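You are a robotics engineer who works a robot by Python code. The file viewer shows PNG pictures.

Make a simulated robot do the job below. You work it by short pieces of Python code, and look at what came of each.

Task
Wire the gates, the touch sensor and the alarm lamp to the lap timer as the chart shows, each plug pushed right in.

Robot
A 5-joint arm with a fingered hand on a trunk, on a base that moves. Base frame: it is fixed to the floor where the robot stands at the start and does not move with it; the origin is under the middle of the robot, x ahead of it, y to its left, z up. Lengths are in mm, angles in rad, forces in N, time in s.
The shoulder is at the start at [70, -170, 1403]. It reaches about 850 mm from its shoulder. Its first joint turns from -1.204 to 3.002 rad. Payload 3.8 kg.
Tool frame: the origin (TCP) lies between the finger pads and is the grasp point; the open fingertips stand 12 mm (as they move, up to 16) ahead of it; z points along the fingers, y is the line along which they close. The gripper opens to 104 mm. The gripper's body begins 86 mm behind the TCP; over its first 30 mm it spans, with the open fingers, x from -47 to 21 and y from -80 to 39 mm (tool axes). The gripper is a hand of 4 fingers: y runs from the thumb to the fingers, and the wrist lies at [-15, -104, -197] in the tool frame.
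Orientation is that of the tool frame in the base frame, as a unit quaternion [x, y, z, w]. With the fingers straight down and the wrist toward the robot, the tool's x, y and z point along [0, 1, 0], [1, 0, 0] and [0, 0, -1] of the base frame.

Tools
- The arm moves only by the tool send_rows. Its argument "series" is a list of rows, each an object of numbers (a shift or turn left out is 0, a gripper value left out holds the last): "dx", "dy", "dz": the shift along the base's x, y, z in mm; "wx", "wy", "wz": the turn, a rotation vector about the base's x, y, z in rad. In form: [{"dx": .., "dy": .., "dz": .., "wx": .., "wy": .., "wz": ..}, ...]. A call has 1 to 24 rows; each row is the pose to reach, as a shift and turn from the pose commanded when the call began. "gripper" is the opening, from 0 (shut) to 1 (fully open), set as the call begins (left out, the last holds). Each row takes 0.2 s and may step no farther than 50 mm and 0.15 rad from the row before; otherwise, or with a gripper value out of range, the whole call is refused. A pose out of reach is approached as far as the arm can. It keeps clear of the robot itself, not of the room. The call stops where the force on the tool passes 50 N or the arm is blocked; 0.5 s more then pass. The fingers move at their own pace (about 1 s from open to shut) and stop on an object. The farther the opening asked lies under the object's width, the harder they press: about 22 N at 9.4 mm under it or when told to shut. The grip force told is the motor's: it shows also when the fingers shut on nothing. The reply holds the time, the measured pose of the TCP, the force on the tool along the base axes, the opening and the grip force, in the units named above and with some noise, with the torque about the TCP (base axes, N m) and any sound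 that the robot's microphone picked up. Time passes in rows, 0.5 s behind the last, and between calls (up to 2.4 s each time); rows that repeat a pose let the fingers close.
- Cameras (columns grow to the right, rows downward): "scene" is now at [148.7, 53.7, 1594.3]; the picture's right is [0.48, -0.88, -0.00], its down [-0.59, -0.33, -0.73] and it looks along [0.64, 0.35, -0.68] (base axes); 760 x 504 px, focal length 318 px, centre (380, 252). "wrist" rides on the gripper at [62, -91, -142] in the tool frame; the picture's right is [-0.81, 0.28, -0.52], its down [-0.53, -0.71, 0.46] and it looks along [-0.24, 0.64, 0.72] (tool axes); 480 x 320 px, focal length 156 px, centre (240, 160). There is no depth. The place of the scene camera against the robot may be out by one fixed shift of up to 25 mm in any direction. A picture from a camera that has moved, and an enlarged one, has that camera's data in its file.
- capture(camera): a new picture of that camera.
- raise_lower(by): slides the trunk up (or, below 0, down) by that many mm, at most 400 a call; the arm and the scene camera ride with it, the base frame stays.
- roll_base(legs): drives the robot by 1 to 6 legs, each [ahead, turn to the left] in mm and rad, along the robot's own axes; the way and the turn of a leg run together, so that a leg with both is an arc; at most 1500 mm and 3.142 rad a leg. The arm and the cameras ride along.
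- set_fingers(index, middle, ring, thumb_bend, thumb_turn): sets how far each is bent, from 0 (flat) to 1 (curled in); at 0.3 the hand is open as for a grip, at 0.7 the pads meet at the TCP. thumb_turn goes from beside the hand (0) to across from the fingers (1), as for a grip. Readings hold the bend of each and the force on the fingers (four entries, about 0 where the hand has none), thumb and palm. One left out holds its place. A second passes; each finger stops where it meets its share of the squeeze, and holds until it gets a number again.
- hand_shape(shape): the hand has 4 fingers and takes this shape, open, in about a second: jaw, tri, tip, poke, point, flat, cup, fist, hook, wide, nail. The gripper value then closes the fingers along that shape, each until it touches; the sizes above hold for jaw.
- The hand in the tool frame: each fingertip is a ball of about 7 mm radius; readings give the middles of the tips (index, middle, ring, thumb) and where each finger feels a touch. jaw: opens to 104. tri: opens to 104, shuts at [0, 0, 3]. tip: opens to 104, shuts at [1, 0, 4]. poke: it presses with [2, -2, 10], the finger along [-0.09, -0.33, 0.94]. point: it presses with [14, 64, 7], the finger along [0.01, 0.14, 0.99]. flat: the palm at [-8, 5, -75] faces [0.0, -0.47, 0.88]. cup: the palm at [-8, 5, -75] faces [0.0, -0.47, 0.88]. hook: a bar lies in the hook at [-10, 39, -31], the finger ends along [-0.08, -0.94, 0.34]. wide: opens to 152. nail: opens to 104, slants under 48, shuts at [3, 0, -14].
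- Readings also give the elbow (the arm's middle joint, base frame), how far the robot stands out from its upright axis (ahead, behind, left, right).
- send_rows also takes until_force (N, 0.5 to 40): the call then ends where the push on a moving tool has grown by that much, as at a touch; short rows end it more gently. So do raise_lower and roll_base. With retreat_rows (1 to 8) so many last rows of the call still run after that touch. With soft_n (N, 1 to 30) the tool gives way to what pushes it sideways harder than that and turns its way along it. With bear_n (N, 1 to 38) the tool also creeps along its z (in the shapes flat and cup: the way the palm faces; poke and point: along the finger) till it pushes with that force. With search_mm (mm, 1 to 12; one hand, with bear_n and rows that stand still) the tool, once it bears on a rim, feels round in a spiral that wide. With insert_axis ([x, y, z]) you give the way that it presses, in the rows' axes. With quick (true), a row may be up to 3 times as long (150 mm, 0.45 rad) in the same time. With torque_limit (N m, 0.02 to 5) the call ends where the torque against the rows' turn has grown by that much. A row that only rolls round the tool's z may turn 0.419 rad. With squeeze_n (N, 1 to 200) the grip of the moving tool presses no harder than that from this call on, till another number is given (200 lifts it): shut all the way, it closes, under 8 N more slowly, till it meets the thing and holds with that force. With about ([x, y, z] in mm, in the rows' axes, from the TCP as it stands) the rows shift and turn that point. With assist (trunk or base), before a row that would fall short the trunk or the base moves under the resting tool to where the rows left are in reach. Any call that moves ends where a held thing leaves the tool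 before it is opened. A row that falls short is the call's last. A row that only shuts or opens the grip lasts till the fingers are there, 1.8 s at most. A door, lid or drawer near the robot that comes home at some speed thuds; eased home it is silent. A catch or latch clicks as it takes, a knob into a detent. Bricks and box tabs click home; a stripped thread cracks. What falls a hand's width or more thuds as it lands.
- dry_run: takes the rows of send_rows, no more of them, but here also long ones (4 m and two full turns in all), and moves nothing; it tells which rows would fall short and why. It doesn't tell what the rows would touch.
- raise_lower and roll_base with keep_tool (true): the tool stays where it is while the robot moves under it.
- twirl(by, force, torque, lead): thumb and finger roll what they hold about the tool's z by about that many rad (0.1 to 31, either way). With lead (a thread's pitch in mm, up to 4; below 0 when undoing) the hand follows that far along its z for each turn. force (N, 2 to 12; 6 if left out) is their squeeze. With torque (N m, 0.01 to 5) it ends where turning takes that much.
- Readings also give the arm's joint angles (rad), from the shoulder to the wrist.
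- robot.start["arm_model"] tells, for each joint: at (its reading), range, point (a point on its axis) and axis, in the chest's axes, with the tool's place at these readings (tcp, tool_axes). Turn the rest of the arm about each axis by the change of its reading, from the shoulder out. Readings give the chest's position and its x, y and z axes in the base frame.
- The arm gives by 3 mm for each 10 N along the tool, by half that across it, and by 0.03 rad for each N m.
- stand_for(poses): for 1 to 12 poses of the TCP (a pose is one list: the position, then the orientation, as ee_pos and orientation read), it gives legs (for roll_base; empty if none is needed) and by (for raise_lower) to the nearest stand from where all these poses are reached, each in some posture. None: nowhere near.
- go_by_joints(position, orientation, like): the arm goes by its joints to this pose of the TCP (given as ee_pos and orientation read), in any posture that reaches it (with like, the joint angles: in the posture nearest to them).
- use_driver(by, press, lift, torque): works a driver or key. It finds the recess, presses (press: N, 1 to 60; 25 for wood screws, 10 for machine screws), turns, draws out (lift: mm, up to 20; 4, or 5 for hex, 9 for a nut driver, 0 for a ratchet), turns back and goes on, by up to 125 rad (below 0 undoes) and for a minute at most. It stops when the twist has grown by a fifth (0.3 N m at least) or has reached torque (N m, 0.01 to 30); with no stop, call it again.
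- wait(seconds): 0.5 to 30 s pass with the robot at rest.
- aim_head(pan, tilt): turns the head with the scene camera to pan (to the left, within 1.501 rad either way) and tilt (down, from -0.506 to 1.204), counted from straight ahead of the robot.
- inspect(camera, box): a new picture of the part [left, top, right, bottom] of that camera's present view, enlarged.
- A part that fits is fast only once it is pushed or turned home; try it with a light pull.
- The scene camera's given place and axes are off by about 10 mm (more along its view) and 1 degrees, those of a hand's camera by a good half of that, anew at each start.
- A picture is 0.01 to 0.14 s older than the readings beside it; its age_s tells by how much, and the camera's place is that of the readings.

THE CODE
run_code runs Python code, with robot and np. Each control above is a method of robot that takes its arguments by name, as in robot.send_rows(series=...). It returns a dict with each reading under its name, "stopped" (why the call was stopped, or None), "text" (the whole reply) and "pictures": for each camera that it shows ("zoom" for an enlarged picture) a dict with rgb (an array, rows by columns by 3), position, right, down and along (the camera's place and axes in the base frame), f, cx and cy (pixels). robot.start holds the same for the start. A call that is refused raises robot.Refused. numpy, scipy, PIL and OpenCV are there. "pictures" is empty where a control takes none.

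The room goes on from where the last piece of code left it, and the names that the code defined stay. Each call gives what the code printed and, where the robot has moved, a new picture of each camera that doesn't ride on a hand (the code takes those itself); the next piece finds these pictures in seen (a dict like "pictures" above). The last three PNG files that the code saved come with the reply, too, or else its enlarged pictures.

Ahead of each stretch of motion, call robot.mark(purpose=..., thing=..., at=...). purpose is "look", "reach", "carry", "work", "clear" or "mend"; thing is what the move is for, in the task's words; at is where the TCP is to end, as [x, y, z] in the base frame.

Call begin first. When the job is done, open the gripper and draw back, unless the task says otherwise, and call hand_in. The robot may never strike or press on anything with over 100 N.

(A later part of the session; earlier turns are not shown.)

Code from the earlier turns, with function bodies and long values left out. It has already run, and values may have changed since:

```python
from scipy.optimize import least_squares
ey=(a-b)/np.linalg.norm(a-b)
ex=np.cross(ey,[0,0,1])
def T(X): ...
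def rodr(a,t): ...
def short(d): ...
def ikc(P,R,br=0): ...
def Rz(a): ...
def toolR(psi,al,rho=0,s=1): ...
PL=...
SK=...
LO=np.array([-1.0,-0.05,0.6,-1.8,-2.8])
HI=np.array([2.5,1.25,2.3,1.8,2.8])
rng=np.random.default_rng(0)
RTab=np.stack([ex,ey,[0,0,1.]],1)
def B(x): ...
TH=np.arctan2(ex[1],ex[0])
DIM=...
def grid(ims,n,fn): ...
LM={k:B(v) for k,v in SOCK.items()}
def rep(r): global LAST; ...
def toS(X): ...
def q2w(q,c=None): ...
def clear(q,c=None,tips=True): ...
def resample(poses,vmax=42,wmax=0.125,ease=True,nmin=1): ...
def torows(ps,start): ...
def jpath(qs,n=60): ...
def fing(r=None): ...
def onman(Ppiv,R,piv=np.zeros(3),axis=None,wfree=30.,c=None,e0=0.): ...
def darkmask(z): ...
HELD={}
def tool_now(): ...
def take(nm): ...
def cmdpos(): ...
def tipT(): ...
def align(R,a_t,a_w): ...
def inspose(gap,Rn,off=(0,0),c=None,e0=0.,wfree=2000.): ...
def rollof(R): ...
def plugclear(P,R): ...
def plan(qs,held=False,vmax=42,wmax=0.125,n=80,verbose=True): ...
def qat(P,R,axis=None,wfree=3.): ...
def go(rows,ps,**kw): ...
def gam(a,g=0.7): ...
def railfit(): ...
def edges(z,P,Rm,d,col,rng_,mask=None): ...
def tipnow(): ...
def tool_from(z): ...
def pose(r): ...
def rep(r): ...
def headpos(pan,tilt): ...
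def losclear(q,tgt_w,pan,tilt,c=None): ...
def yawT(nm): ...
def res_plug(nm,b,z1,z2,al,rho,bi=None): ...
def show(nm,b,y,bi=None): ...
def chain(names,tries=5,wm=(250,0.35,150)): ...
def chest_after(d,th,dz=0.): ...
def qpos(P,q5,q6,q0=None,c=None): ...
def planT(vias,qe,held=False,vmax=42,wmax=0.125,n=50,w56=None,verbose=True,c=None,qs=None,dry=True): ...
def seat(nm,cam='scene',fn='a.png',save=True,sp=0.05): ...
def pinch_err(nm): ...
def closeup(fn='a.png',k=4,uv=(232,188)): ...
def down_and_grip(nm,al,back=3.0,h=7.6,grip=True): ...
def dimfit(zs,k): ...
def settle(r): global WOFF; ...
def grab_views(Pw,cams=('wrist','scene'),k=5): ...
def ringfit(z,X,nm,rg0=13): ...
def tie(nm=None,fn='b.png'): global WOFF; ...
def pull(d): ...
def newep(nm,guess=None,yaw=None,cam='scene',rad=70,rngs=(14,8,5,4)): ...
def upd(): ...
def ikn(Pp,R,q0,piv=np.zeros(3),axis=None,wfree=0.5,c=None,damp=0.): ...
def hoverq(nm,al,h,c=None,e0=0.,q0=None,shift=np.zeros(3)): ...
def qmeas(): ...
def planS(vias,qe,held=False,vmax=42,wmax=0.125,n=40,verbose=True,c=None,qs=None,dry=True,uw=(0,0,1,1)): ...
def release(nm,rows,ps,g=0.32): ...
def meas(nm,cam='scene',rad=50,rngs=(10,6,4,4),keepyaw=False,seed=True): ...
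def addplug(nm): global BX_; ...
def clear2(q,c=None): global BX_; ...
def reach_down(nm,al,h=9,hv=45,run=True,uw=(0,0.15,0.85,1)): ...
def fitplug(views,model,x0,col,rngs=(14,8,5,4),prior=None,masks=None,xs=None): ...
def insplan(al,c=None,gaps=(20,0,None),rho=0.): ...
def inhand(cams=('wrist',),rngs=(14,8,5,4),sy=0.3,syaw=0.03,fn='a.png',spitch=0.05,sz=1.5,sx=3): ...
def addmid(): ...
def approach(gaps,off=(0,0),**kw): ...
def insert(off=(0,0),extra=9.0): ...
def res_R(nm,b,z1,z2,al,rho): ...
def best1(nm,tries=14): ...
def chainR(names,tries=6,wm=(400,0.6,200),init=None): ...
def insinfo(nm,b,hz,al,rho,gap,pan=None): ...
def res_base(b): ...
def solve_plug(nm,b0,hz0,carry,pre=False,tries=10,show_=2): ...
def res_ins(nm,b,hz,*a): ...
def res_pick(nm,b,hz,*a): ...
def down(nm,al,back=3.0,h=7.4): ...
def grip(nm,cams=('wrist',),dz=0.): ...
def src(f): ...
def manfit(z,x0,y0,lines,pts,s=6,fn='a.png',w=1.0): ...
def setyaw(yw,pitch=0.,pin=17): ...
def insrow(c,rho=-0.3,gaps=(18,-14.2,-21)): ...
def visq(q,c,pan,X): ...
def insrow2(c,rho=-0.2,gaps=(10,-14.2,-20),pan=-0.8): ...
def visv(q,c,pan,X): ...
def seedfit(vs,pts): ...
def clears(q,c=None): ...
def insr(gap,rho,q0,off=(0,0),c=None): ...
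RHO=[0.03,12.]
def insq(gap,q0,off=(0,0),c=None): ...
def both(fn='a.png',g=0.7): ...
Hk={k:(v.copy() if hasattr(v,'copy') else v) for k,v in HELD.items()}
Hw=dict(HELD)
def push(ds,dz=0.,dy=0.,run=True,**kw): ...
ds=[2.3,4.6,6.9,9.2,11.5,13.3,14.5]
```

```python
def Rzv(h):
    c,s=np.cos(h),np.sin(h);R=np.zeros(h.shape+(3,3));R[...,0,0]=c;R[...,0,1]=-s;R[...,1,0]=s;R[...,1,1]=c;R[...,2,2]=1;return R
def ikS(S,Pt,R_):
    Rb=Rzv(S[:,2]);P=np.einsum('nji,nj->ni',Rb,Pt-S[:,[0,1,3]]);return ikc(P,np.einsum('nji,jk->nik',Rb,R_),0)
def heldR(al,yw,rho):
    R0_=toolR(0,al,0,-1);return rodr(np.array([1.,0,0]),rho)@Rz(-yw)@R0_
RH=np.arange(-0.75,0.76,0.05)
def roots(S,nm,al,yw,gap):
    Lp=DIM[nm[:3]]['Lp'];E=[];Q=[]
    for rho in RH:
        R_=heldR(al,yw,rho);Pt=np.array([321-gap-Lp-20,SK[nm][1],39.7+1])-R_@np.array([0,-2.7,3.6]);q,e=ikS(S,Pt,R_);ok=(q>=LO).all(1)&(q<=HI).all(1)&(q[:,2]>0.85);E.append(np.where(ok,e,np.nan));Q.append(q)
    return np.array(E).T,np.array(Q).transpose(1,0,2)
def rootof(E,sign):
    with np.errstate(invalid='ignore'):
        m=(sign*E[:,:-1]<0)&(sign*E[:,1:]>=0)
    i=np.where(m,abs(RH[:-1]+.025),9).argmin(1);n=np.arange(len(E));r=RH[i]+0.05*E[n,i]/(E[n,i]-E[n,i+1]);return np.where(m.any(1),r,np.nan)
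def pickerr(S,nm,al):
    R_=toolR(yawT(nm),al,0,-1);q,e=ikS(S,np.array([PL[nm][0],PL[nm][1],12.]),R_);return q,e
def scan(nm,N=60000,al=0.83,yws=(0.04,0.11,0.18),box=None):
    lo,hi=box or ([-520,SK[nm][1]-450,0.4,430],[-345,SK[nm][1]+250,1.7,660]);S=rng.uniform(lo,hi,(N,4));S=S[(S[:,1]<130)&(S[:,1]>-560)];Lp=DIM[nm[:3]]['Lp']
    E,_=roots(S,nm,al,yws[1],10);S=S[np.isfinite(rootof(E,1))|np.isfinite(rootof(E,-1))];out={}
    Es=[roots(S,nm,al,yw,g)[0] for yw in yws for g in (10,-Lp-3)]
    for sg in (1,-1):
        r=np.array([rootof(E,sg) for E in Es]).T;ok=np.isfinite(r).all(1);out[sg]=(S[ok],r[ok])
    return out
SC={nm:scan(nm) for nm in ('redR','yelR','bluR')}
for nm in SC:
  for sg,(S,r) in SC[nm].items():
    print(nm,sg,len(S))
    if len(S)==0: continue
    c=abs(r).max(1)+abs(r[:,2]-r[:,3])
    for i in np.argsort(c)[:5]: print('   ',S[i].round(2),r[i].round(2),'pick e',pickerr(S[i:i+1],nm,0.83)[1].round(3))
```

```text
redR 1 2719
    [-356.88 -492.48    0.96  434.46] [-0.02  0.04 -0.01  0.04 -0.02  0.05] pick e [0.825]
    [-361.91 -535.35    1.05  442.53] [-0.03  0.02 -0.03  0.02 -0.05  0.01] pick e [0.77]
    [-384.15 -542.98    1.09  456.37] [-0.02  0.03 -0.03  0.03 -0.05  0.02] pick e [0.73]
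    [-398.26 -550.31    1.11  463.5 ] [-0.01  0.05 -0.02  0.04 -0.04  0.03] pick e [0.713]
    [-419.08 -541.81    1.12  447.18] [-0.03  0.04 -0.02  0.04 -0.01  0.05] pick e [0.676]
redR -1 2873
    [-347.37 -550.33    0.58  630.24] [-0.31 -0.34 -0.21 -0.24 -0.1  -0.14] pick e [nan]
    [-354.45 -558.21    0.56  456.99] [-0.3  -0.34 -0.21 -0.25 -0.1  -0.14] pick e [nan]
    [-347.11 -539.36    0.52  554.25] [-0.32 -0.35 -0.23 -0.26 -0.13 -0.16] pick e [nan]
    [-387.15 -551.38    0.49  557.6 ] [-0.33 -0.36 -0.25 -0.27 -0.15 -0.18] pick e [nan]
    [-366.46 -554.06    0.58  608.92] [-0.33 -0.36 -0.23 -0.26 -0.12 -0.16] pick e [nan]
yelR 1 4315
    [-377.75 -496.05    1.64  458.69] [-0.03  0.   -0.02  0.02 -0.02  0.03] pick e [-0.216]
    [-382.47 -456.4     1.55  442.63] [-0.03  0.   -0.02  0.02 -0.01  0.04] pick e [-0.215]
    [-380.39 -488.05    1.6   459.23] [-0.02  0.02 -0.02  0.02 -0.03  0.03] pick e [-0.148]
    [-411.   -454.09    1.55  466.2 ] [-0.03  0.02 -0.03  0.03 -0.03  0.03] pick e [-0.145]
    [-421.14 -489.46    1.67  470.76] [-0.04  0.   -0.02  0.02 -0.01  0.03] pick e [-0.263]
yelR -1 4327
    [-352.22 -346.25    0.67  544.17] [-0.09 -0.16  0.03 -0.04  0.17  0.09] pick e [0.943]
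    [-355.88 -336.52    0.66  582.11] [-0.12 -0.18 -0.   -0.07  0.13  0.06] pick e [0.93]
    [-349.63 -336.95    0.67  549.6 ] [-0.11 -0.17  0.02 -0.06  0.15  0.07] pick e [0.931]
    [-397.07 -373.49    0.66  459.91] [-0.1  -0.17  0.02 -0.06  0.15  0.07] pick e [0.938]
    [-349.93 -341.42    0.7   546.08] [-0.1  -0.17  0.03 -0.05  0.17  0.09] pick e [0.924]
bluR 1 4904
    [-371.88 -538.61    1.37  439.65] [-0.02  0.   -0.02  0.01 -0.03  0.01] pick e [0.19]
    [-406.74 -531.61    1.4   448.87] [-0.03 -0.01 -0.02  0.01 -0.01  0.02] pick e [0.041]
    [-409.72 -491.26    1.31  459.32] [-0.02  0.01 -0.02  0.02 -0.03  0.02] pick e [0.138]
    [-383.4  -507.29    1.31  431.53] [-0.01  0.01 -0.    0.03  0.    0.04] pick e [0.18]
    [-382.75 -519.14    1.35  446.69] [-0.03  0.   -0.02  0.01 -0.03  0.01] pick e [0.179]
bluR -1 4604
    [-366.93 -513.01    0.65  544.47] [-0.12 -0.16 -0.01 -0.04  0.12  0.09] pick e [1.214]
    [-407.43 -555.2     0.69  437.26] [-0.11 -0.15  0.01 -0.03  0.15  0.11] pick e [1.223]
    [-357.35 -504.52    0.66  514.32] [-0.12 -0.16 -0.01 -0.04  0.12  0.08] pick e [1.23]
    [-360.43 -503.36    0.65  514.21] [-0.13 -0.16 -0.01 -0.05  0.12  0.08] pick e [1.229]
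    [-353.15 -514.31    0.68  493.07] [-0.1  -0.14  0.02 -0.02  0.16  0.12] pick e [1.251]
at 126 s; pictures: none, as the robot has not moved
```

```python
def cS(s): return B([s[0],s[1],s[3]]),Rz(s[2]+TH)
def detail(nm,s,al=0.83,yw=0.11,sg=1,pans=(-1.45,-1.148,-0.8)):
    Lp=DIM[nm[:3]]['Lp'];c=cS(s);o=[]
    for g in (35,10,-Lp):
        E,Q=roots(s[None],nm,al,yw,g);rho=rootof(E,sg)[0]
        if np.isnan(rho): o.append(None);continue
        R_=heldR(al,yw,rho);Pt=np.array([321-g-Lp-20,SK[nm][1],40.7])-R_@np.array([0,-2.7,3.6]);q=ikS(s[None],Pt,R_)[0][0];tip=B([321-g,SK[nm][1],39.7])
        o.append((round(float(rho),2),q.round(2).tolist(),max(visq(q,c,pan,tip) for pan in pans) if g>0 else clear(q,c)))
    return o
def bestpick(S,nm):
    """smallest pick error over lean and trunk height"""
    best=np.full(len(S),9.);arg=np.zeros((len(S),2))
    for al in (0.78,0.8,0.82,0.84,0.86,0.88):
        for dh in (0,-20,20,-40,40,-70,70,-100,100):
            S2=S+[0,0,0,dh];q,e=pickerr(S2,nm,al);ok=(q>=LO).all(1)&(q<=HI).all(1)&(q[:,2]>0.85)&(S2[:,3]<670)&(S2[:,3]>420);c=np.where(ok,abs(e)/0.03+abs(dh)/100+abs(al-0.83)*4,9)
            m=c<best;best[m]=c[m];arg[m]=(al,dh)
    return best,arg
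for nm in SC:
  S,r=SC[nm][1];b,arg=bestpick(S,nm);c=abs(r).max(1)*2+2*abs(r[:,2]-r[:,3])+b;print(nm)
  for i in np.argsort(c)[:5]:
    print('  ',S[i].round(2),r[i].round(2),round(b[i],2),arg[i],'pick q',pickerr(S[i:i+1]+[0,0,0,arg[i,1]],nm,arg[i,0])[0][0].round(2));print('       ',detail(nm,S[i]))
```

```text
redR
   [-415.88 -545.35    1.6   553.18] [-0.51 -0.49 -0.5  -0.47 -0.48 -0.45] 0.24 [  0.82 -20.  ] pick q [ 0.04  0.79  0.87 -1.62  1.08]
        [(-0.52, [-0.95, 1.16, 1.51, -0.74, 0.57], (-30.5, 12)), (-0.5, [-0.93, 1.16, 1.41, -0.64, 0.57], (-29.6, 12)), (-0.47, [-0.89, 1.15, 1.31, -0.54, 0.56], (10.3, 5, 4))]
   [-387.77 -545.4     1.6   558.37] [-0.53 -0.51 -0.52 -0.5  -0.52 -0.49] 0.25 [  0.82 -20.  ] pick q [-0.01  0.76  0.99 -1.7   1.13]
        [(-0.54, [-0.91, 1.11, 1.59, -0.84, 0.48], (-27.4, 12)), (-0.52, [-0.9, 1.12, 1.5, -0.75, 0.51], (-28.5, 12)), (-0.5, [-0.89, 1.13, 1.41, -0.65, 0.52], (10.3, 5, 4))]
   [-421.88 -460.78    1.54  571.61] [-0.62 -0.58 -0.62 -0.58 -0.63 -0.58] 0.06 [0.82 0.  ] pick q [-0.08  0.75  0.87 -1.49  1.13]
        [(-0.65, [-0.93, 1.07, 1.45, -0.71, 0.36], (-26.6, 12)), (-0.62, [-0.91, 1.08, 1.35, -0.61, 0.37], (-26.7, 12)), (-0.59, [-0.87, 1.08, 1.25, -0.5, 0.37], (10.3, 5, 4))]
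   [-392.55 -523.      1.59  564.97] [-0.57 -0.54 -0.56 -0.53 -0.56 -0.53] 0.22 [0.8 0. ] pick q [-0.03  0.73  0.92 -1.6   1.16]
        [(-0.59, [-0.92, 1.08, 1.56, -0.82, 0.45], (-27.2, 12)), (-0.56, [-0.91, 1.1, 1.47, -0.72, 0.47], (-28.9, 12)), (-0.53, [-0.89, 1.11, 1.38, -0.63, 0.48], (10.3, 5, 4))]
   [-376.43 -557.66    1.62  560.25] [-0.53 -0.51 -0.52 -0.49 -0.52 -0.49] 0.34 [0.78 0.  ] pick q [ 0.    0.72  0.94 -1.64  1.18]
        [(-0.54, [-0.9, 1.09, 1.61, -0.88, 0.49], (-26.8, 12)), (-0.52, [-0.9, 1.11, 1.52, -0.78, 0.52], (-29.2, 12)), (-0.5, [-0.89, 1.12, 1.43, -0.69, 0.53], (10.3, 5, 4))]
yelR
   [-380.38 -512.44    1.59  467.87] [-0.    0.05 -0.03  0.04 -0.08  0.01] 0.07 [0.84 0.  ] pick q [-0.11  0.88  1.31 -1.73  0.94]
        [(-0.08, [-0.14, 0.92, 1.52, -0.93, 0.16], (-4.7, 12)), (-0.03, [-0.16, 0.95, 1.45, -0.82, 0.22], (-6.4, 12)), (0.04, [-0.14, 0.99, 1.3, -0.65, 0.28], (2.7, 4, 13))]
   [-419.39 -255.21    1.17  453.1 ] [-0.06  0.03 -0.05  0.03 -0.05  0.04] 0.08 [0.84 0.  ] pick q [-0.38  0.99  1.62 -1.56  0.91]
        [(-0.09, [-0.46, 1.09, 1.84, -0.76, 0.22], (-10.4, 0)), (-0.05, [-0.45, 1.12, 1.76, -0.65, 0.26], (-9.8, 0)), (0.03, [-0.4, 1.12, 1.59, -0.47, 0.3], (2.4, 4, 13))]
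   [-452.46 -332.38    1.34  480.52] [-0.02  0.07 -0.03  0.06 -0.04  0.06] 0.05 [0.84 0.  ] pick q [-0.26  0.94  1.33 -1.46  0.9 ]
        [(-0.07, [-0.37, 1.04, 1.58, -0.66, 0.24], (-15.3, 0)), (-0.03, [-0.35, 1.05, 1.48, -0.55, 0.26], (-16.3, 0)), (0.06, [-0.28, 1.04, 1.3, -0.35, 0.27], (3.4, 4, 13))]
   [-392.82 -284.23    1.19  434.61] [-0.04  0.02 -0.03  0.03 -0.04  0.04] 0.16 [0.84 0.  ] pick q [-0.38  0.99  1.75 -1.7   0.91]
        [(-0.07, [-0.43, 1.07, 1.95, -0.88, 0.21], (-10.8, 0)), (-0.03, [-0.43, 1.11, 1.87, -0.78, 0.27], (-11.3, 0)), (0.03, [-0.41, 1.14, 1.72, -0.61, 0.33], (2.5, 4, 13))]
   [-411.87 -530.41    1.62  469.09] [ 0.04  0.1   0.03  0.09 -0.    0.07] 0.05 [0.84 0.  ] pick q [-0.03  0.9   1.12 -1.62  0.89]
        [(-0.01, [-0.14, 0.96, 1.38, -0.78, 0.25], (-6.8, 12)), (0.03, [-0.13, 0.98, 1.29, -0.67, 0.28], (-8.9, 12)), (0.09, [-0.08, 0.99, 1.11, -0.49, 0.29], (4.4, 4, 13))]
bluR
   [-465.1  -344.49    1.13  457.51] [-0.05  0.03 -0.04  0.04 -0.03  0.04] 0.12 [0.86 0.  ] pick q [-0.52  0.95  1.81 -1.78  1.07]
        [(-0.11, [-0.56, 1.24, 1.63, -0.48, 0.36], (-13.4, 0)), (-0.04, [-0.5, 1.21, 1.52, -0.35, 0.35], (-9.0, 3)), (0.02, [-0.44, 1.18, 1.41, -0.24, 0.34], (10.4, 5, 3))]
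   [-472.14 -541.98    1.46  502.22] [0.03 0.1  0.02 0.08 0.01 0.07] 0.1 [0.82 0.  ] pick q [-0.25  0.81  1.46 -1.8   1.09]
        [(-0.03, [-0.27, 1.0, 1.27, -0.47, 0.26], (-29.4, 0)), (0.02, [-0.22, 1.0, 1.14, -0.34, 0.25], (-25.6, 0)), (0.07, [-0.16, 0.99, 1.02, -0.22, 0.25], (10.3, 5, 3))]
   [-458.99 -336.42    1.15  483.17] [-0.09 -0.01 -0.09 -0.02 -0.09 -0.02] 0.1 [0.82 0.  ] pick q [-0.57  0.93  1.78 -1.69  1.15]
        [(-0.15, [-0.55, 1.17, 1.59, -0.49, 0.27], (-15.1, 0)), (-0.09, [-0.5, 1.15, 1.48, -0.36, 0.27], (-11.3, 2)), (-0.03, [-0.44, 1.13, 1.38, -0.24, 0.27], (10.4, 5, 3))]
   [-479.56 -365.3     1.25  510.06] [-0.09  0.   -0.1  -0.02 -0.1  -0.03] 0.12 [0.84 0.  ] pick q [-0.53  0.89  1.6  -1.63  1.16]
        [(-0.16, [-0.5, 1.1, 1.42, -0.41, 0.24], (-19.1, 0)), (-0.1, [-0.44, 1.08, 1.29, -0.28, 0.24], (-12.6, 0)), (-0.03, [-0.38, 1.06, 1.17, -0.15, 0.24], (10.3, 5, 3))]
   [-456.12 -397.91    1.23  494.4 ] [-0.05  0.02 -0.06  0.01 -0.06 -0.  ] 0.26 [0.78 0.  ] pick q [-0.5   0.87  1.74 -1.73  1.16]
        [(-0.11, [-0.45, 1.07, 1.54, -0.52, 0.22], (-18.9, 0)), (-0.06, [-0.41, 1.07, 1.43, -0.39, 0.24], (-13.8, 0)), (-0.0, [-0.37, 1.06, 1.33, -0.28, 0.24], (10.3, 5, 3))]
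at 126 s; pictures: none, as the robot has not moved
```

```python
def cands(nm,N=150000,yws=(0.07,0.11,0.15)):
    lo,hi=[-500,SK[nm][1]-450,0.6,430],[-345,SK[nm][1]+350,1.7,660];S=rng.uniform(lo,hi,(N,4));S=S[(S[:,1]<130)&(S[:,1]>-560)];Lp=DIM[nm[:3]]['Lp']
    b,arg=bestpick(S,nm);m=b<0.9;S,b,arg=S[m],b[m],arg[m];Es=[roots(S,nm,0.83,yw,g)[0] for yw in yws for g in (10,-Lp-3)];out=[]
    for sg in (1,-1):
        r=np.array([rootof(E,sg) for E in Es]).T
        for i in np.where(np.isfinite(r).all(1))[0][:1500]:
            c=cS(S[i]);R_=heldR(0.83,0.11,r[i,2]);Pt=np.array([321-10-Lp-20,SK[nm][1],40.7])-R_@np.array([0,-2.7,3.6]);q=ikS(S[i][None],Pt,R_)[0][0];tip=B([311,SK[nm][1],39.7])
            v=max((visq(q,c,pan,tip),pan) for pan in (-1.45,-1.148,-0.8));out.append((S[i],sg,r[i],b[i],arg[i],v,q))
    return out
CD={nm:cands(nm) for nm in ('redR','yelR','bluR')}
for nm in CD:
    L=CD[nm];print(nm,len(L));sc=[max(0,8-a[5][0][0])/6+a[3]*0.7+np.ptp(a[2])*3+max(0,abs(a[2]).max()-0.45)*4 for a in L]
    for i in np.argsort(sc)[:6]: a=L[i];print('  ',round(sc[i],2),a[0].round(2),a[1],a[2].round(2),round(a[3],2),a[4],a[5],a[6].round(2))
```

```text
redR 788
   4.72 [-405.24 -125.06    0.86  540.54] 1 [-0.66 -0.39 -0.69 -0.46 -0.74 -0.52] 0.83 [  0.8 -70. ] ((-3.7, 0), -0.8) [-0.79  1.17  1.35 -0.29 -0.18]
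   5.36 [-447.   -168.84    0.99  536.43] 1 [-0.63 -0.38 -0.66 -0.45 -0.68 -0.49] 0.61 [  0.8 -40. ] ((-10.7, 0), -0.8) [-0.81  1.19  1.24 -0.23 -0.04]
   5.42 [-432.42 -164.77    0.98  553.4 ] 1 [-0.64 -0.39 -0.67 -0.46 -0.72 -0.52] 0.82 [  0.84 -70.  ] ((-8.8, 0), -0.8) [-0.77  1.12  1.24 -0.25 -0.13]
   5.44 [-442.21 -155.85    0.97  539.22] 1 [-0.64 -0.33 -0.66 -0.43 -0.69 -0.49] 0.76 [  0.8 -40. ] ((-9.1, 0), -0.8) [-0.81  1.18  1.23 -0.22 -0.07]
   5.46 [-421.03 -180.89    0.95  534.23] 1 [-0.67 -0.52 -0.69 -0.54 -0.72 -0.57] 0.78 [  0.82 -70.  ] ((-11.6, 0), -0.8) [-0.83  1.2   1.4  -0.38 -0.07]
   5.49 [-456.69 -215.98    1.05  543.56] 1 [-0.59 -0.39 -0.61 -0.43 -0.63 -0.47] 0.69 [  0.78 -40.  ] ((-13.4, 0), -0.8) [-0.79  1.16  1.23 -0.24  0.01]
yelR 1550
   0.84 [-351.41  -32.71    0.8   468.68] 1 [-0.24 -0.1  -0.24 -0.1  -0.25 -0.1 ] 0.54 [  0.78 -20.  ] ((7.8, 2), -0.8) [-0.63  1.14  1.97 -0.62 -0.01]
   0.92 [-366.78  -35.45    0.85  494.66] 1 [-0.24 -0.08 -0.25 -0.09 -0.26 -0.1 ] 0.53 [  0.8 -40. ] ((8.5, 2), -0.8) [-0.6   1.07  1.86 -0.55 -0.06]
   1.12 [-349.32  -78.32    0.88  491.27] 1 [-0.2  -0.07 -0.22 -0.08 -0.25 -0.09] 0.84 [  0.78 -40.  ] ((10.5, 0), -0.8) [-0.55  0.97  1.93 -0.66 -0.13]
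   1.12 [-360.59 -111.51    0.93  492.92] 1 [-0.18 -0.05 -0.19 -0.06 -0.23 -0.08] 0.71 [  0.78 -40.  ] ((7.4, 0), -0.8) [-0.51  0.95  1.89 -0.66 -0.1 ]
   1.23 [-366.86 -142.64    0.95  486.21] 1 [-0.1   0.02 -0.12  0.01 -0.15 -0.  ] 0.76 [  0.78 -40.  ] ((6.9, 2), -0.8) [-0.46  0.93  1.88 -0.64 -0.08]
   1.24 [-393.46  -14.35    0.87  493.41] 1 [-0.3  -0.13 -0.31 -0.14 -0.31 -0.14] 0.54 [  0.78 -20.  ] ((6.1, 2), -0.8) [-0.66  1.17  1.78 -0.51  0.03]
bluR 1500
   3.19 [-460.76 -312.6     1.04  458.57] 1 [0.05 0.15 0.05 0.14 0.05 0.14] 0.36 [0.8 0. ] ((-7.8, 3), -0.8) [-0.43  1.14  1.51 -0.25  0.27]
   3.19 [-476.38 -401.27    1.16  456.92] 1 [0.13 0.21 0.13 0.21 0.12 0.2 ] 0.23 [0.78 0.  ] ((-8.6, 3), -1.148) [-0.32  1.08  1.41 -0.25  0.29]
   3.2 [-489.46 -421.54    1.21  469.49] 1 [0.13 0.22 0.12 0.21 0.12 0.2 ] 0.16 [0.8 0. ] ((-8.7, 2), -1.148) [-0.29  1.05  1.3  -0.21  0.28]
   3.24 [-471.81 -325.34    1.12  464.6 ] 1 [-0.07  0.02 -0.07  0.02 -0.06  0.02] 0.21 [0.88 0.  ] ((-8.9, 3), -0.8) [-0.52  1.22  1.48 -0.31  0.34]
   3.31 [-489.33 -383.95    1.22  482.21] 1 [0.01 0.1  0.   0.09 0.   0.08] 0.18 [0.86 0.  ] ((-9.4, 3), -0.8) [-0.4   1.11  1.31 -0.24  0.3 ]
   3.31 [-459.07 -230.89    0.94  468.86] 1 [0.04 0.21 0.04 0.19 0.03 0.17] 0.24 [0.8 0. ] ((-7.6, 2), -0.8) [-0.47  1.15  1.46 -0.1   0.23]
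at 126 s; pictures: none, as the robot has not moved
```

```python
def cands2(nm,N=40000,yws=(0.05,0.11,0.17),ylo=-200,yhi=300):
    lo,hi=[-480,SK[nm][1]+ylo,0.5,430],[-348,SK[nm][1]+yhi,1.3,640];S=rng.uniform(lo,hi,(N,4));S=S[(S[:,1]<130)&(S[:,1]>-560)];Lp=DIM[nm[:3]]['Lp']
    Es=[roots(S,nm,0.83,yw,g)[0] for yw in yws for g in (10,-Lp-3)];r=np.array([rootof(E,1) for E in Es]).T;m=np.isfinite(r).all(1)&(np.ptp(r,axis=1)<0.24)&(abs(r).max(1)<0.6);S,r=S[m][:2500],r[m][:2500]
    best=np.full(len(S),9.);arg=np.zeros((len(S),3))
    for dth in np.arange(0,0.62,0.04):
        b,a=bestpick(S+[0,0,dth,0],nm);c=b*0.6+dth*2.5+0.3*(dth>0);m=c<best;best[m]=c[m];arg[m]=np.c_[a,np.full(len(S),dth)][m]
    out=[]
    for i in np.where(best<2.5)[0]:
        c=cS(S[i]);R_=heldR(0.83,0.11,r[i,2]);Pt=np.array([321-10-Lp-20,SK[nm][1],40.7])-R_@np.array([0,-2.7,3.6]);q=ikS(S[i][None],Pt,R_)[0][0];tip=B([311,SK[nm][1],39.7])
        out.append((S[i],1,r[i],best[i],arg[i],max((visq(q,c,pan,tip),pan) for pan in (-1.148,-0.8)),q))
    return out
for nm in ('redR','bluR'):
    L=cands2(nm);print(nm,len(L));sc=[max(0,5-a[5][0][0])/6+a[3]*0.7+np.ptp(a[2])*3+max(0,abs(a[2]).max()-0.45)*4 for a in L]
    for i in np.argsort(sc)[:10]: a=L[i];print('  ',round(sc[i],2),a[0].round(2),a[2].round(2),round(a[3],2),a[4],a[5],a[6].round(2))
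```

```text
redR 2361
   2.14 [-356.   -237.88    0.76  511.85] [-0.39 -0.24 -0.4  -0.27 -0.43 -0.29] 1.47 [  0.8  -20.     0.32] ((1.8, 2), -0.8) [-0.7   1.16  1.73 -0.43 -0.11]
   2.14 [-351.5  -250.83    0.79  510.29] [-0.44 -0.32 -0.45 -0.33 -0.48 -0.36] 1.35 [0.8  0.   0.36] ((1.6, 0), -0.8) [-0.71  1.16  1.77 -0.52 -0.12]
   2.18 [-359.41 -273.04    0.82  532.97] [-0.33 -0.19 -0.37 -0.23 -0.43 -0.28] 1.5 [0.8 0.  0.4] ((2.5, 2), -0.8) [-0.64  1.04  1.68 -0.43 -0.17]
   2.21 [-350.68 -308.24    0.83  517.67] [-0.3  -0.19 -0.33 -0.22 -0.38 -0.25] 1.51 [0.78 0.   0.4 ] ((1.5, 2), -0.8) [-0.63  1.04  1.78 -0.51 -0.14]
   2.21 [-355.06 -258.07    0.76  500.98] [-0.36 -0.23 -0.37 -0.25 -0.39 -0.26] 1.37 [  0.78 -20.     0.32] ((0.3, 2), -0.8) [-0.7   1.18  1.78 -0.46 -0.07]
   2.23 [-371.48 -254.08    0.83  533.57] [-0.39 -0.24 -0.42 -0.28 -0.47 -0.32] 1.33 [  0.82 -20.     0.32] ((2.0, 2), -0.8) [-0.67  1.09  1.63 -0.41 -0.15]
   2.25 [-354.6  -293.51    0.81  510.77] [-0.32 -0.2  -0.34 -0.22 -0.37 -0.25] 1.45 [0.82 0.   0.4 ] ((0.6, 2), -0.8) [-0.65  1.1   1.78 -0.49 -0.1 ]
   2.27 [-357.15 -285.5     0.8   501.65] [-0.35 -0.24 -0.36 -0.25 -0.38 -0.26] 1.39 [0.78 0.   0.36] ((-0.2, 2), -0.8) [-0.68  1.15  1.79 -0.5  -0.06]
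   2.3 [-375.38 -224.23    0.79  518.86] [-0.43 -0.27 -0.45 -0.3  -0.48 -0.33] 1.24 [0.8  0.   0.32] ((0.9, 2), -0.8) [-0.72  1.17  1.64 -0.39 -0.09]
   2.35 [-369.06 -241.5     0.79  512.83] [-0.39 -0.24 -0.41 -0.27 -0.43 -0.29] 1.43 [0.78 0.   0.32] ((0.3, 2), -0.8) [-0.71  1.17  1.69 -0.41 -0.08]
bluR 2429
   2.44 [-356.28 -216.73    0.93  526.59] [-0.24 -0.16 -0.28 -0.2  -0.36 -0.24] 0.92 [   0.82 -100.      0.  ] ((-2.2, 0), -0.8) [-0.55  0.95  1.75 -0.56 -0.16]
   2.51 [-363.12 -216.28    0.93  527.69] [-0.24 -0.16 -0.27 -0.19 -0.34 -0.23] 0.92 [   0.84 -100.      0.  ] ((-2.8, 2), -0.8) [-0.55  0.96  1.72 -0.53 -0.13]
   2.52 [-392.71 -193.11    0.97  534.52] [-0.3  -0.21 -0.32 -0.23 -0.37 -0.27] 0.45 [  0.84 -70.     0.  ] ((-5.3, 0), -0.8) [-0.59  1.04  1.6  -0.45 -0.06]
   2.58 [-354.41 -186.27    0.83  490.04] [-0.21 -0.12 -0.21 -0.13 -0.23 -0.15] 0.5 [  0.82 -70.     0.  ] ((-6.4, 2), -1.148) [-0.6   1.1   1.83 -0.5  -0.02]
   2.61 [-368.91 -239.79    0.96  540.96] [-0.17 -0.08 -0.22 -0.13 -0.32 -0.19] 0.74 [   0.78 -100.      0.  ] ((-3.2, 2), -0.8) [-0.48  0.89  1.65 -0.48 -0.17]
   2.61 [-444.71 -254.33    0.92  442.33] [0.04 0.18 0.05 0.17 0.05 0.16] 0.1 [0.8 0.  0. ] ((-7.8, 2), -1.148) [-0.48  1.21  1.6  -0.22  0.28]
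   2.61 [-368.17 -214.67    0.92  486.09] [-0.29 -0.22 -0.29 -0.22 -0.29 -0.23] 0.53 [  0.78 -40.     0.  ] ((-7.1, 2), -0.8) [-0.63  1.15  1.83 -0.6   0.06]
   2.61 [-472.84 -333.77    1.1   474.77] [0.04 0.15 0.04 0.13 0.03 0.12] 0.09 [0.8 0.  0. ] ((-8.2, 2), -0.8) [-0.41  1.11  1.41 -0.22  0.25]
   2.62 [-357.97 -202.92    0.88  523.2 ] [-0.17 -0.08 -0.21 -0.12 -0.27 -0.16] 0.9 [   0.82 -100.      0.  ] ((-3.6, 2), -1.148) [-0.54  0.96  1.73 -0.46 -0.13]
   2.63 [-356.33 -203.73    0.87  524.23] [-0.14 -0.04 -0.18 -0.08 -0.23 -0.12] 0.8 [   0.8 -100.     0. ] ((-3.9, 2), -1.148) [-0.53  0.95  1.72 -0.42 -0.13]
at 126 s; pictures: none, as the robot has not moved
```

```python
def atspot(nm,bx,by,yws=(0.05,0.11,0.17),top=1,pan=(-1.148,-0.8)):
    Hh,Z=np.meshgrid(np.arange(0.6,1.4,0.02),np.arange(430,620,12.));S=np.c_[np.full(Hh.size,bx),np.full(Hh.size,by),Hh.ravel(),Z.ravel()];Lp=DIM[nm[:3]]['Lp']
    Es=[roots(S,nm,0.83,yw,g)[0] for yw in yws for g in (10,-Lp-3)];r=np.array([rootof(E,1) for E in Es]).T;m=np.isfinite(r).all(1)&(np.ptp(r,axis=1)<0.3)&(abs(r).max(1)<0.6);S,r=S[m],r[m]
    best=np.full(len(S),9.);arg=np.zeros((len(S),3))
    for dth in np.arange(-0.2,0.62,0.04).round(2):
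        b,a=bestpick(S+[0,0,dth,0],nm);c=b*0.6+abs(dth)*2.5+0.3*(dth!=0);m=c<best;best[m]=c[m];arg[m]=np.c_[a,np.full(len(S),dth)][m]
    out=[]
    for i in np.where(best<2.5)[0]:
        c=cS(S[i]);R_=heldR(0.83,0.11,r[i,2]);Pt=np.array([321-10-Lp-20,SK[nm][1],40.7])-R_@np.array([0,-2.7,3.6]);q=ikS(S[i][None],Pt,R_)[0][0];tip=B([311,SK[nm][1],39.7]);v=max((visq(q,c,p_,tip),p_) for p_ in pan)
        out.append((round(max(0,5-v[0][0])/6+best[i]*0.7+np.ptp(r[i])*3+max(0,abs(r[i]).max()-0.45)*4,2),S[i,2:].round(2).tolist(),r[i,2:4].round(2).tolist(),arg[i].tolist(),v,q.round(2).tolist()))
    out.sort(key=lambda a:a[0]);return out[:top]
for bx,by in ((-355,-130),(-355,-165),(-355,-200),(-355,-235),(-380,-165),(-380,-200)):
    print(bx,by)
    for nm in ('redR','yelR','bluR'): print('   ',nm,atspot(nm,bx,by))
```

```text
-355 -130
    redR []
    yelR [(np.float64(0.61), [0.94, 466.0], [-0.17, -0.06], [0.78, -20.0, 0.0], ((5.0, 0), -0.8), [-0.53, 1.02, 1.98, -0.73, -0.01])]
    bluR [(np.float64(3.31), [0.84, 538.0], [-0.35, -0.24], [0.8, -100.0, -0.12], ((-0.3, 2), -0.8), [-0.62, 1.01, 1.67, -0.43, -0.19])]
-355 -165
    redR []
    yelR [(np.float64(0.78), [0.96, 454.0], [-0.09, 0.01], [0.78, -20.0, 0.0], ((4.9, 2), -0.8), [-0.47, 0.98, 1.99, -0.74, 0.0])]
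    bluR [(np.float64(2.7), [0.86, 502.0], [-0.34, -0.26], [0.78, -70.0, -0.08], ((-3.1, 2), -0.8), [-0.65, 1.12, 1.81, -0.56, -0.05])]
-355 -200
    redR [(np.float64(2.09), [0.74, 526.0], [-0.45, -0.28], [0.8, -20.0, 0.32], ((3.8, 2), -0.8), [-0.71, 1.14, 1.65, -0.37, -0.17])]
    yelR [(np.float64(0.89), [1.0, 442.0], [-0.05, 0.04], [0.78, -20.0, 0.0], ((3.1, 0), -0.8), [-0.43, 0.97, 2.01, -0.78, 0.03])]
    bluR [(np.float64(2.2), [0.9, 526.0], [-0.28, -0.19], [0.84, -100.0, 0.0], ((-2.1, 2), -0.8), [-0.56, 0.97, 1.74, -0.53, -0.15])]
-355 -235
    redR [(np.float64(2.0), [0.78, 526.0], [-0.44, -0.29], [0.84, 0.0, 0.4], ((3.7, 2), -0.8), [-0.69, 1.11, 1.69, -0.44, -0.17])]
    yelR [(np.float64(1.11), [0.98, 442.0], [0.09, 0.2], [0.78, 0.0, 0.12], ((4.9, 2), -1.148), [-0.31, 0.82, 1.96, -0.69, -0.07])]
    bluR [(np.float64(2.56), [0.94, 502.0], [-0.27, -0.2], [0.78, -70.0, 0.0], ((-5.4, 0), -0.8), [-0.57, 1.03, 1.83, -0.63, -0.06])]
-380 -165
    redR []
    yelR [(np.float64(0.95), [1.0, 478.0], [-0.11, 0.01], [0.82, -40.0, 0.0], ((3.7, 0), -0.8), [-0.46, 0.98, 1.86, -0.65, 0.0])]
    bluR [(np.float64(2.85), [0.88, 514.0], [-0.28, -0.19], [0.82, -70.0, -0.04], ((-5.9, 2), -1.148), [-0.62, 1.09, 1.68, -0.42, -0.03])]
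-380 -200
    redR [(np.float64(2.37), [0.8, 526.0], [-0.5, -0.34], [0.78, 0.0, 0.28], ((2.1, 2), -0.8), [-0.73, 1.17, 1.58, -0.36, -0.12])]
    yelR [(np.float64(1.01), [1.02, 478.0], [-0.05, 0.07], [0.78, -40.0, 0.0], ((4.1, 2), -0.8), [-0.39, 0.9, 1.83, -0.64, -0.04])]
    bluR [(np.float64(2.52), [0.94, 514.0], [-0.3, -0.22], [0.86, -70.0, 0.0], ((-5.6, 2), -0.8), [-0.61, 1.08, 1.71, -0.51, -0.02])]
at 126 s; pictures: none, as the robot has not moved
```

```python
q0=qmeas();P,R=q2w(q0);print((RTab.T@R[:,2]).round(2),clears(q0))
# travel posture: hand up and back, already turned part of the way to the next grip
Rt=RTab@toolR(-0.35,0.8,0.0,-1);qe=ikn(B([205,10,175]),Rt,q0);print(qe.round(2))
rows,ps=planS([P-R[:,2]*30+[0,0,14],P-R[:,2]*70+[0,0,40]],qe,vmax=32,uw=(0,0,0,1,1))
```

```text
[ 0.73  0.1  -0.68] [(8, 13, 8.3)]
[-0.82  1.39  1.28  1.11  0.6 ]
   [299.  31.  42.] (8.3, 8, 13)  [-0.39  0.78  1.21  0.38 -0.04] z [ 0.73  0.1  -0.68] y [0.13 0.95 0.29]
   [290.  30.  56.] (18.8, 9, 13)  [-0.46  0.85  1.29  0.36  0.03] z [ 0.7   0.13 -0.7 ] y [0.1  0.95 0.28]
   [280.  28.  72.] (27.3, 7, 0)  [-0.53  0.93  1.36  0.36  0.11] z [ 0.66  0.17 -0.73] y [0.06 0.96 0.28]
   [270.  27.  88.] (37.6, 9, 13)  [-0.6   1.02  1.39  0.43  0.22] z [ 0.6   0.23 -0.77] y [0.01 0.96 0.29]
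   [259.  24. 106.] (50.1, 9, 0)  [-0.66  1.12  1.38  0.56  0.32] z [ 0.51  0.31 -0.8 ] y [-0.06  0.94  0.33]
   [246.  22. 124.] (62.4, 9, 0)  [-0.71  1.21  1.36  0.7   0.42] z [ 0.41  0.38 -0.83] y [-0.11  0.93  0.36]
   [233.  18. 142.] (78.8, 9, 0)  [-0.76  1.29  1.34  0.84  0.51] z [ 0.29  0.42 -0.86] y [-0.17  0.91  0.39]
   [218.  14. 160.] (98.3, 9, 0)  [-0.8   1.36  1.31  0.99  0.58] z [ 0.17  0.46 -0.87] y [-0.23  0.88  0.42]
   [205.  10. 175.] (115.3, 9, 0)  [-0.82  1.39  1.28  1.11  0.6 ] z [ 0.08  0.49 -0.87] y [-0.26  0.85  0.46]
end mismatch 0.0 path err 0.05 max dq 0.03 min clear (15.5, 5, 0)
9 rows: every row is in reach
at 126 s; pictures: scene
```

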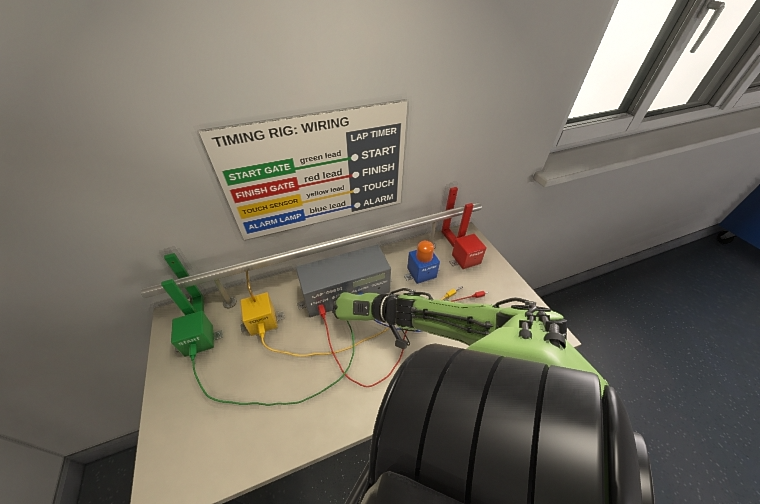

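```python
sP=np.array([-355,-210,1.08,512.])
for h in (1.04,1.06,1.08,1.10):
    print(h,[(hz,[round(float(pickerr(np.array([[-355,-210,h,hz]]),'redR',al)[1][0]),3) for al in (0.78,0.82,0.86)]) for hz in (490,505,520)])
qp=pickerr(sP[None],'redR',0.82)[0][0];print(qp.round(2))
X=B([222,5,150]);qe=least_squares(lambda q:np.r_[q2w(q)[0]-X,5*(q-(0.5*qp+0.5*q0))],q0).x;print(qe.round(2))
rows,ps=planS([P-R[:,2]*30+[0,0,16],P-R[:,2]*60+[0,0,45]],qe,vmax=32,uw=(0,0,0,1,1))
```

```text
1.04 [(490, [-0.025, 0.022, 0.071]), (505, [0.03, 0.075, 0.121]), (520, [0.08, 0.123, 0.167])]
1.06 [(490, [-0.06, -0.013, 0.035]), (505, [-0.002, 0.042, 0.088]), (520, [0.05, 0.092, 0.136])]
1.08 [(490, [-0.094, -0.048, -0.0]), (505, [-0.034, 0.01, 0.055]), (520, [0.02, 0.062, 0.105])]
1.1 [(490, [-0.128, -0.083, -0.036]), (505, [-0.065, -0.023, 0.022]), (520, [-0.009, 0.032, 0.074])]
[-0.54  0.86  1.66 -1.65  1.16]
[-0.85  1.42  1.33  0.86  0.81]
   [299.  31.  42.] (8.3, 8, 13)  [-0.39  0.78  1.21  0.38 -0.04] z [ 0.73  0.1  -0.68] y [0.13 0.95 0.29]
   [290.  30.  56.] (19.0, 5, 0)  [-0.46  0.85  1.29  0.35  0.03] z [ 0.7   0.13 -0.7 ] y [0.1  0.95 0.28]
   [282.  28.  72.] (25.7, 7, 0)  [-0.53  0.94  1.37  0.34  0.13] z [ 0.65  0.15 -0.74] y [0.08 0.96 0.27]
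   [273.  27.  87.] (34.9, 7, 0)  [-0.6   1.03  1.42  0.36  0.25] z [ 0.59  0.19 -0.79] y [0.06 0.96 0.27]
   [264.  24. 103.] (46.4, 7, 0)  [-0.67  1.14  1.44  0.43  0.4 ] z [ 0.49  0.23 -0.84] y [0.04 0.96 0.28]
   [254.  21. 117.] (56.4, 9, 0)  [-0.73  1.24  1.42  0.53  0.55] z [ 0.37  0.27 -0.89] y [0.02 0.95 0.3 ]
   [243.  16. 131.] (68.6, 9, 0)  [-0.78  1.33  1.4   0.64  0.68] z [ 0.25  0.3  -0.92] y [0.01 0.95 0.31]
   [232.  11. 142.] (82.5, 9, 0)  [-0.83  1.4   1.37  0.76  0.78] z [ 0.14  0.31 -0.94] y [-0.01  0.95  0.31]
   [222.   5. 150.] (92.7, 7, 0)  [-0.85  1.42  1.33  0.86  0.81] z [ 0.07  0.33 -0.94] y [-0.03  0.94  0.33]
end mismatch 0.0 path err 0.05 max dq 0.03 min clear (15.4, 5, 0)
9 rows: every row is in reach
at 126 s; pictures: scene
```

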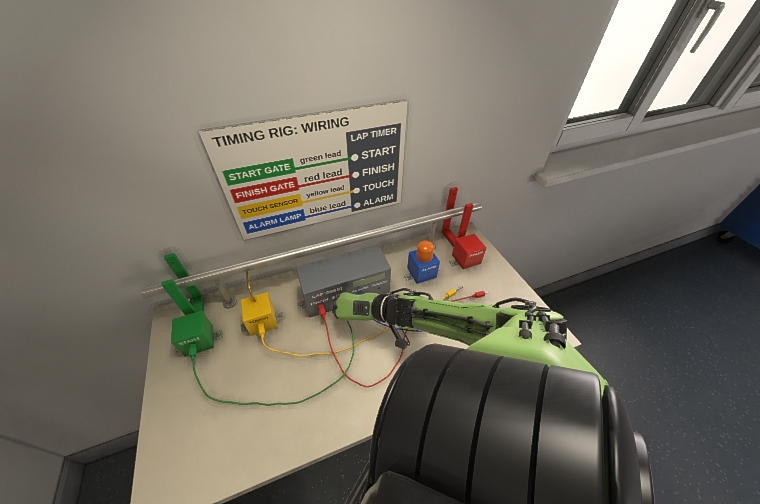

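```python
for X_ in ([222,5,150],[230,-20,140],[225,-50,140]):
    X=B(X_);qe=least_squares(lambda q:np.r_[q2w(q)[0]-X,5*(q-(0.6*qp+0.4*q0))],[-0.65,0.95,1.8,-1.0,0.3]).x;Pe,Re=q2w(qe);print(qe.round(2),(RTab.T@Re[:,2]).round(2),(RTab.T@Re[:,1]).round(2))
X=B([228,-15,140]);qe=least_squares(lambda q:np.r_[q2w(q)[0]-X,5*(q-(0.6*qp+0.4*q0))],[-0.65,0.95,1.8,-1.0,0.3]).x
q1=ikn(P-R[:,2]*30+[0,0,18],R,q0);print(q1.round(2))
rows,ps=plan([q1,q1,qe],vmax=32)
```

```text
[-0.61  1.1   2.12 -1.19  0.63] [ 0.33 -0.53 -0.78] [ 0.77  0.63 -0.1 ]
[-0.61  1.09  2.06 -1.2   0.63] [ 0.3  -0.58 -0.76] [ 0.8   0.59 -0.13]
[-0.64  1.11  2.05 -1.28  0.61] [ 0.27 -0.66 -0.7 ] [ 0.82  0.53 -0.19]
[-0.57  0.99  1.41  0.33  0.16]
   [299.  31.  42.] (8.3, 8, 13)  [-0.39  0.78  1.21  0.38 -0.04]
   [295.  27.  54.] (14.0, 5, 0)  [-0.44  0.84  1.27  0.37  0.02]
   [291.  26.  62.] (17.7, 7, 0)  [-0.48  0.88  1.31  0.34  0.06]
   [288.  26.  68.] (19.8, 7, 0)  [-0.51  0.92  1.36  0.31  0.1 ]
   [286.  27.  72.] (21.1, 7, 0)  [-0.53  0.95  1.41  0.24  0.15]
   [284.  27.  75.] (21.6, 7, 0)  [-0.55  0.98  1.47  0.14  0.19]
   [283.  27.  77.] (22.0, 7, 0)  [-0.57  1.    1.55 -0.    0.25]
   [280.  24.  81.] (24.6, 7, 0)  [-0.58  1.02  1.64 -0.21  0.32]
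   [272.  17.  91.] (32.6, 5, 0)  [-0.59  1.04  1.76 -0.48  0.4 ]
   [255.   4. 110.] (47.4, 5, 0)  [-0.6   1.06  1.91 -0.82  0.51]
   [228. -15. 140.] (76.6, 5, 0)  [-0.61  1.09  2.07 -1.19  0.63]
10 rows: every row is in reach
at 126 s; pictures: scene
```

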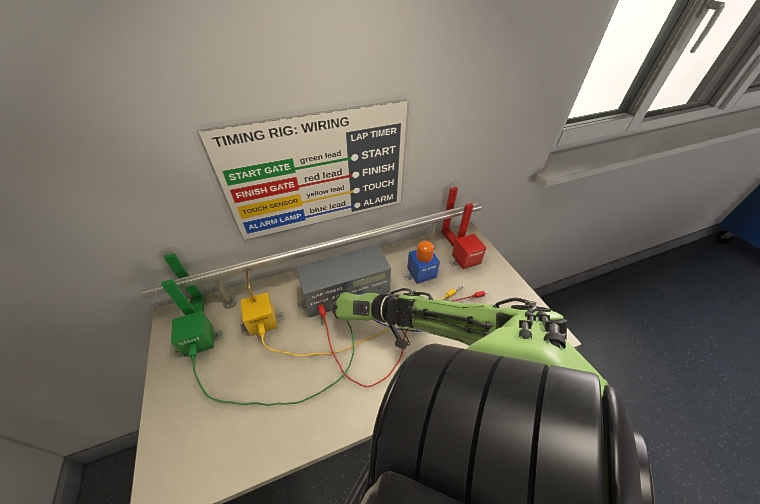

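```python
def planJ(vq,vP,qe,held=False,vmax=36,wmax=0.125,n=40,verbose=True,qs=None,c=None):
    """orientation from a joint Bezier, position from a Cartesian Bezier"""
    qs=qmeas() if qs is None else qs;Qj=jpath([qs]+list(vq)+[qe],n);Pb=jpath([q2w(qs,c)[0]]+list(vP)+[q2w(qe,c)[0]],n);Q=[qs]
    for qj,P in zip(Qj[1:],Pb[1:]): Q.append(ikn(P,q2w(qj,c)[1],qj,c=c))
    P_=[q2w(q,c) for q in Q];ps=resample(P_,vmax,wmax);cl=[clear(q,c) for q in Q]
    if verbose:
        for i in list(range(0,n,n//8))+[n-1]:
            P,R=P_[i];print('  ',T(P).round(0),cl[i],plugclear(P,R) if held else '',Q[i].round(2),'z',(RTab.T@R[:,2]).round(2),'y',(RTab.T@R[:,1]).round(2))
    print('end mismatch',abs(Q[-1]-qe).max().round(3),'max dq',abs(np.diff(Q,axis=0)).max().round(2),'min clear',min(cl[3:]))
    rows=torows(ps,pose(LAST));print(len(rows),'rows:',short(robot.dry_run(series=rows[:24])));return rows,ps
rows,ps=planJ([q1,q1],[P+RTab@[-16,2,32],P+RTab@[-45,-5,70]],qe,vmax=30)
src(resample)
```

```text
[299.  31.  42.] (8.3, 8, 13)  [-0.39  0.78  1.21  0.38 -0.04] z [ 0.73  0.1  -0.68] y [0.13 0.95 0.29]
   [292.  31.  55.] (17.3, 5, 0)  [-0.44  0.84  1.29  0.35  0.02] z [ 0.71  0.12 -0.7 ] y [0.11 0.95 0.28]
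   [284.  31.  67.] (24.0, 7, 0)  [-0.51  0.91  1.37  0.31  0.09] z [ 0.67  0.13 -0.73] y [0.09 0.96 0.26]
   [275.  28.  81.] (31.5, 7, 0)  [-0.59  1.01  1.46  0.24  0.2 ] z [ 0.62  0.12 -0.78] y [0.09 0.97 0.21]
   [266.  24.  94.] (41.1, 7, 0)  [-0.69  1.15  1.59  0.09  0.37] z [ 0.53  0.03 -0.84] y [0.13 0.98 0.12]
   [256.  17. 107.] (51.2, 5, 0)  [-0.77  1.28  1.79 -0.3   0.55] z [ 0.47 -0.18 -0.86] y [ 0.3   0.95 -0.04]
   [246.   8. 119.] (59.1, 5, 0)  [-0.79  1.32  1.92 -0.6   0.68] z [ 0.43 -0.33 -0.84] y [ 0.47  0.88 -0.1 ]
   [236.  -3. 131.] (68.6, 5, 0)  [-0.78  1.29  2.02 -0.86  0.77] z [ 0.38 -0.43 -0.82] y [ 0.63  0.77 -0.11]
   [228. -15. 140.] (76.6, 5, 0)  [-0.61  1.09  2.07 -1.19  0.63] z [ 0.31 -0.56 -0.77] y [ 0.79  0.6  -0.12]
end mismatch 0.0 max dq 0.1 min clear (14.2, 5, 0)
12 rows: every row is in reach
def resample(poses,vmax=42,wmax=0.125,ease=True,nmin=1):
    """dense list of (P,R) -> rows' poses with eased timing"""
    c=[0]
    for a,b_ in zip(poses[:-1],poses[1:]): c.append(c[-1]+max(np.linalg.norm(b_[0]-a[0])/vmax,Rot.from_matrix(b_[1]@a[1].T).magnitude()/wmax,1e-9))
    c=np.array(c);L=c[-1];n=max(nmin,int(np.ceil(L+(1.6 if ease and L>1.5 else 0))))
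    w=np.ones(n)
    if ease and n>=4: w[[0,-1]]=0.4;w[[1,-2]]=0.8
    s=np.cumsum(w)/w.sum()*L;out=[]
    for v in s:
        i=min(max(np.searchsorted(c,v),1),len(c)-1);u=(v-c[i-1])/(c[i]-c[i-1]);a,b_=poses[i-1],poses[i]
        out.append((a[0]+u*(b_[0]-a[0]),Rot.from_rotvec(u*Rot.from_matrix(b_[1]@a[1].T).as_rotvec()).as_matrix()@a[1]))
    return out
at 126 s; pictures: scene
```

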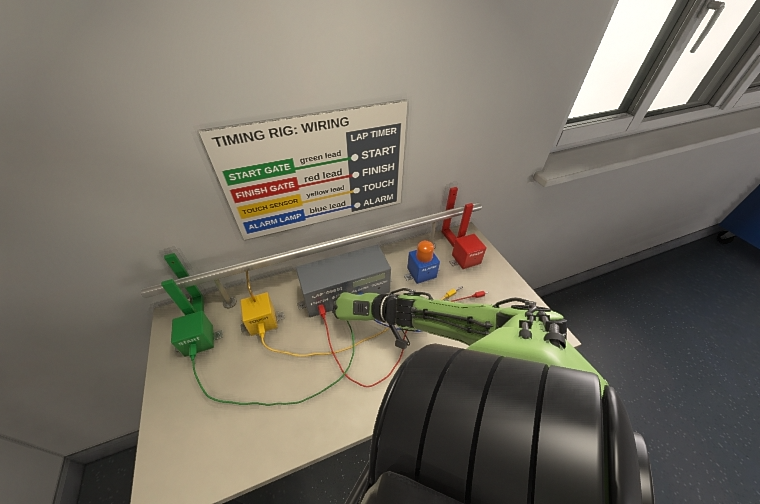

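```python
rows,ps=planJ([q1],[P+RTab@[-12,2,26],P+RTab@[-36,-5,58]],qe,vmax=30)
r=release('grnR',rows,ps);fing();addplug('grnR')
im=seat('grnR',save=False);z=grab_views(toS(LM['grnR']),('scene',),5)[0];grid([im],1,'a.png')
```

```text
[299.  31.  42.] (8.3, 8, 13)  [-0.39  0.78  1.21  0.38 -0.04] z [ 0.73  0.1  -0.68] y [0.13 0.95 0.29]
   [294.  31.  52.] (15.5, 5, 0)  [-0.44  0.83  1.29  0.33  0.01] z [ 0.71  0.11 -0.7 ] y [0.13 0.95 0.27]
   [287.  31.  63.] (20.5, 7, 0)  [-0.5   0.9   1.39  0.23  0.1 ] z [ 0.67  0.08 -0.74] y [0.14 0.96 0.24]
   [280.  28.  75.] (25.5, 7, 0)  [-0.57  0.99  1.51  0.08  0.21] z [ 0.61  0.02 -0.79] y [0.19 0.97 0.17]
   [271.  24.  87.] (34.0, 7, 0)  [-0.64  1.08  1.65 -0.14  0.36] z [ 0.54 -0.08 -0.84] y [0.28 0.96 0.08]
   [261.  17. 100.] (44.6, 5, 0)  [-0.69  1.16  1.79 -0.4   0.5 ] z [ 0.48 -0.22 -0.85] y [ 0.4   0.92 -0.01]
   [250.   8. 113.] (53.6, 5, 0)  [-0.71  1.2   1.91 -0.66  0.61] z [ 0.43 -0.34 -0.84] y [ 0.54  0.84 -0.07]
   [238.  -3. 128.] (65.1, 5, 0)  [-0.69  1.18  2.01 -0.93  0.67] z [ 0.38 -0.46 -0.81] y [ 0.68  0.73 -0.1 ]
   [228. -15. 140.] (76.6, 5, 0)  [-0.61  1.09  2.07 -1.19  0.63] z [ 0.31 -0.56 -0.77] y [ 0.79  0.6  -0.12]
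end mismatch 0.0 max dq 0.07 min clear (13.2, 5, 0)
10 rows: every row is in reach
t 130.2 stop None | T [224.7 -16.4 138.9] F [ 0.6 -0.3 -0.2] w 34.8 gf 0.1 q [-0.634  1.108  2.08  -1.189  0.654] base [-344.539  122.727    0.764] hz 567.4
    ["joints allow a turn about the tool's z of: [0.0, 0.0]"]
   err T [-3.39 -1.42 -0.99] [0.005 0.004 0.002]
   tips [[0.3, 23.5, 3.6], [-7.8, -3.9, -46.9], [-25.2, -7.6, -54.9], [-0.5, -23.7, 2.8]] bend [0.57, 0.93, 0.95, 0.57, 1.0] ff [0.0, 0.0, 0.1, 0.0, 0.1, 0.0]
grnR gap 0.11 y,z [-0.02 -0.  ] roll,pitch,yaw [-0.135 -0.016 -0.   ] 0.26 19
at 130 s; pictures: scene, a.png
```

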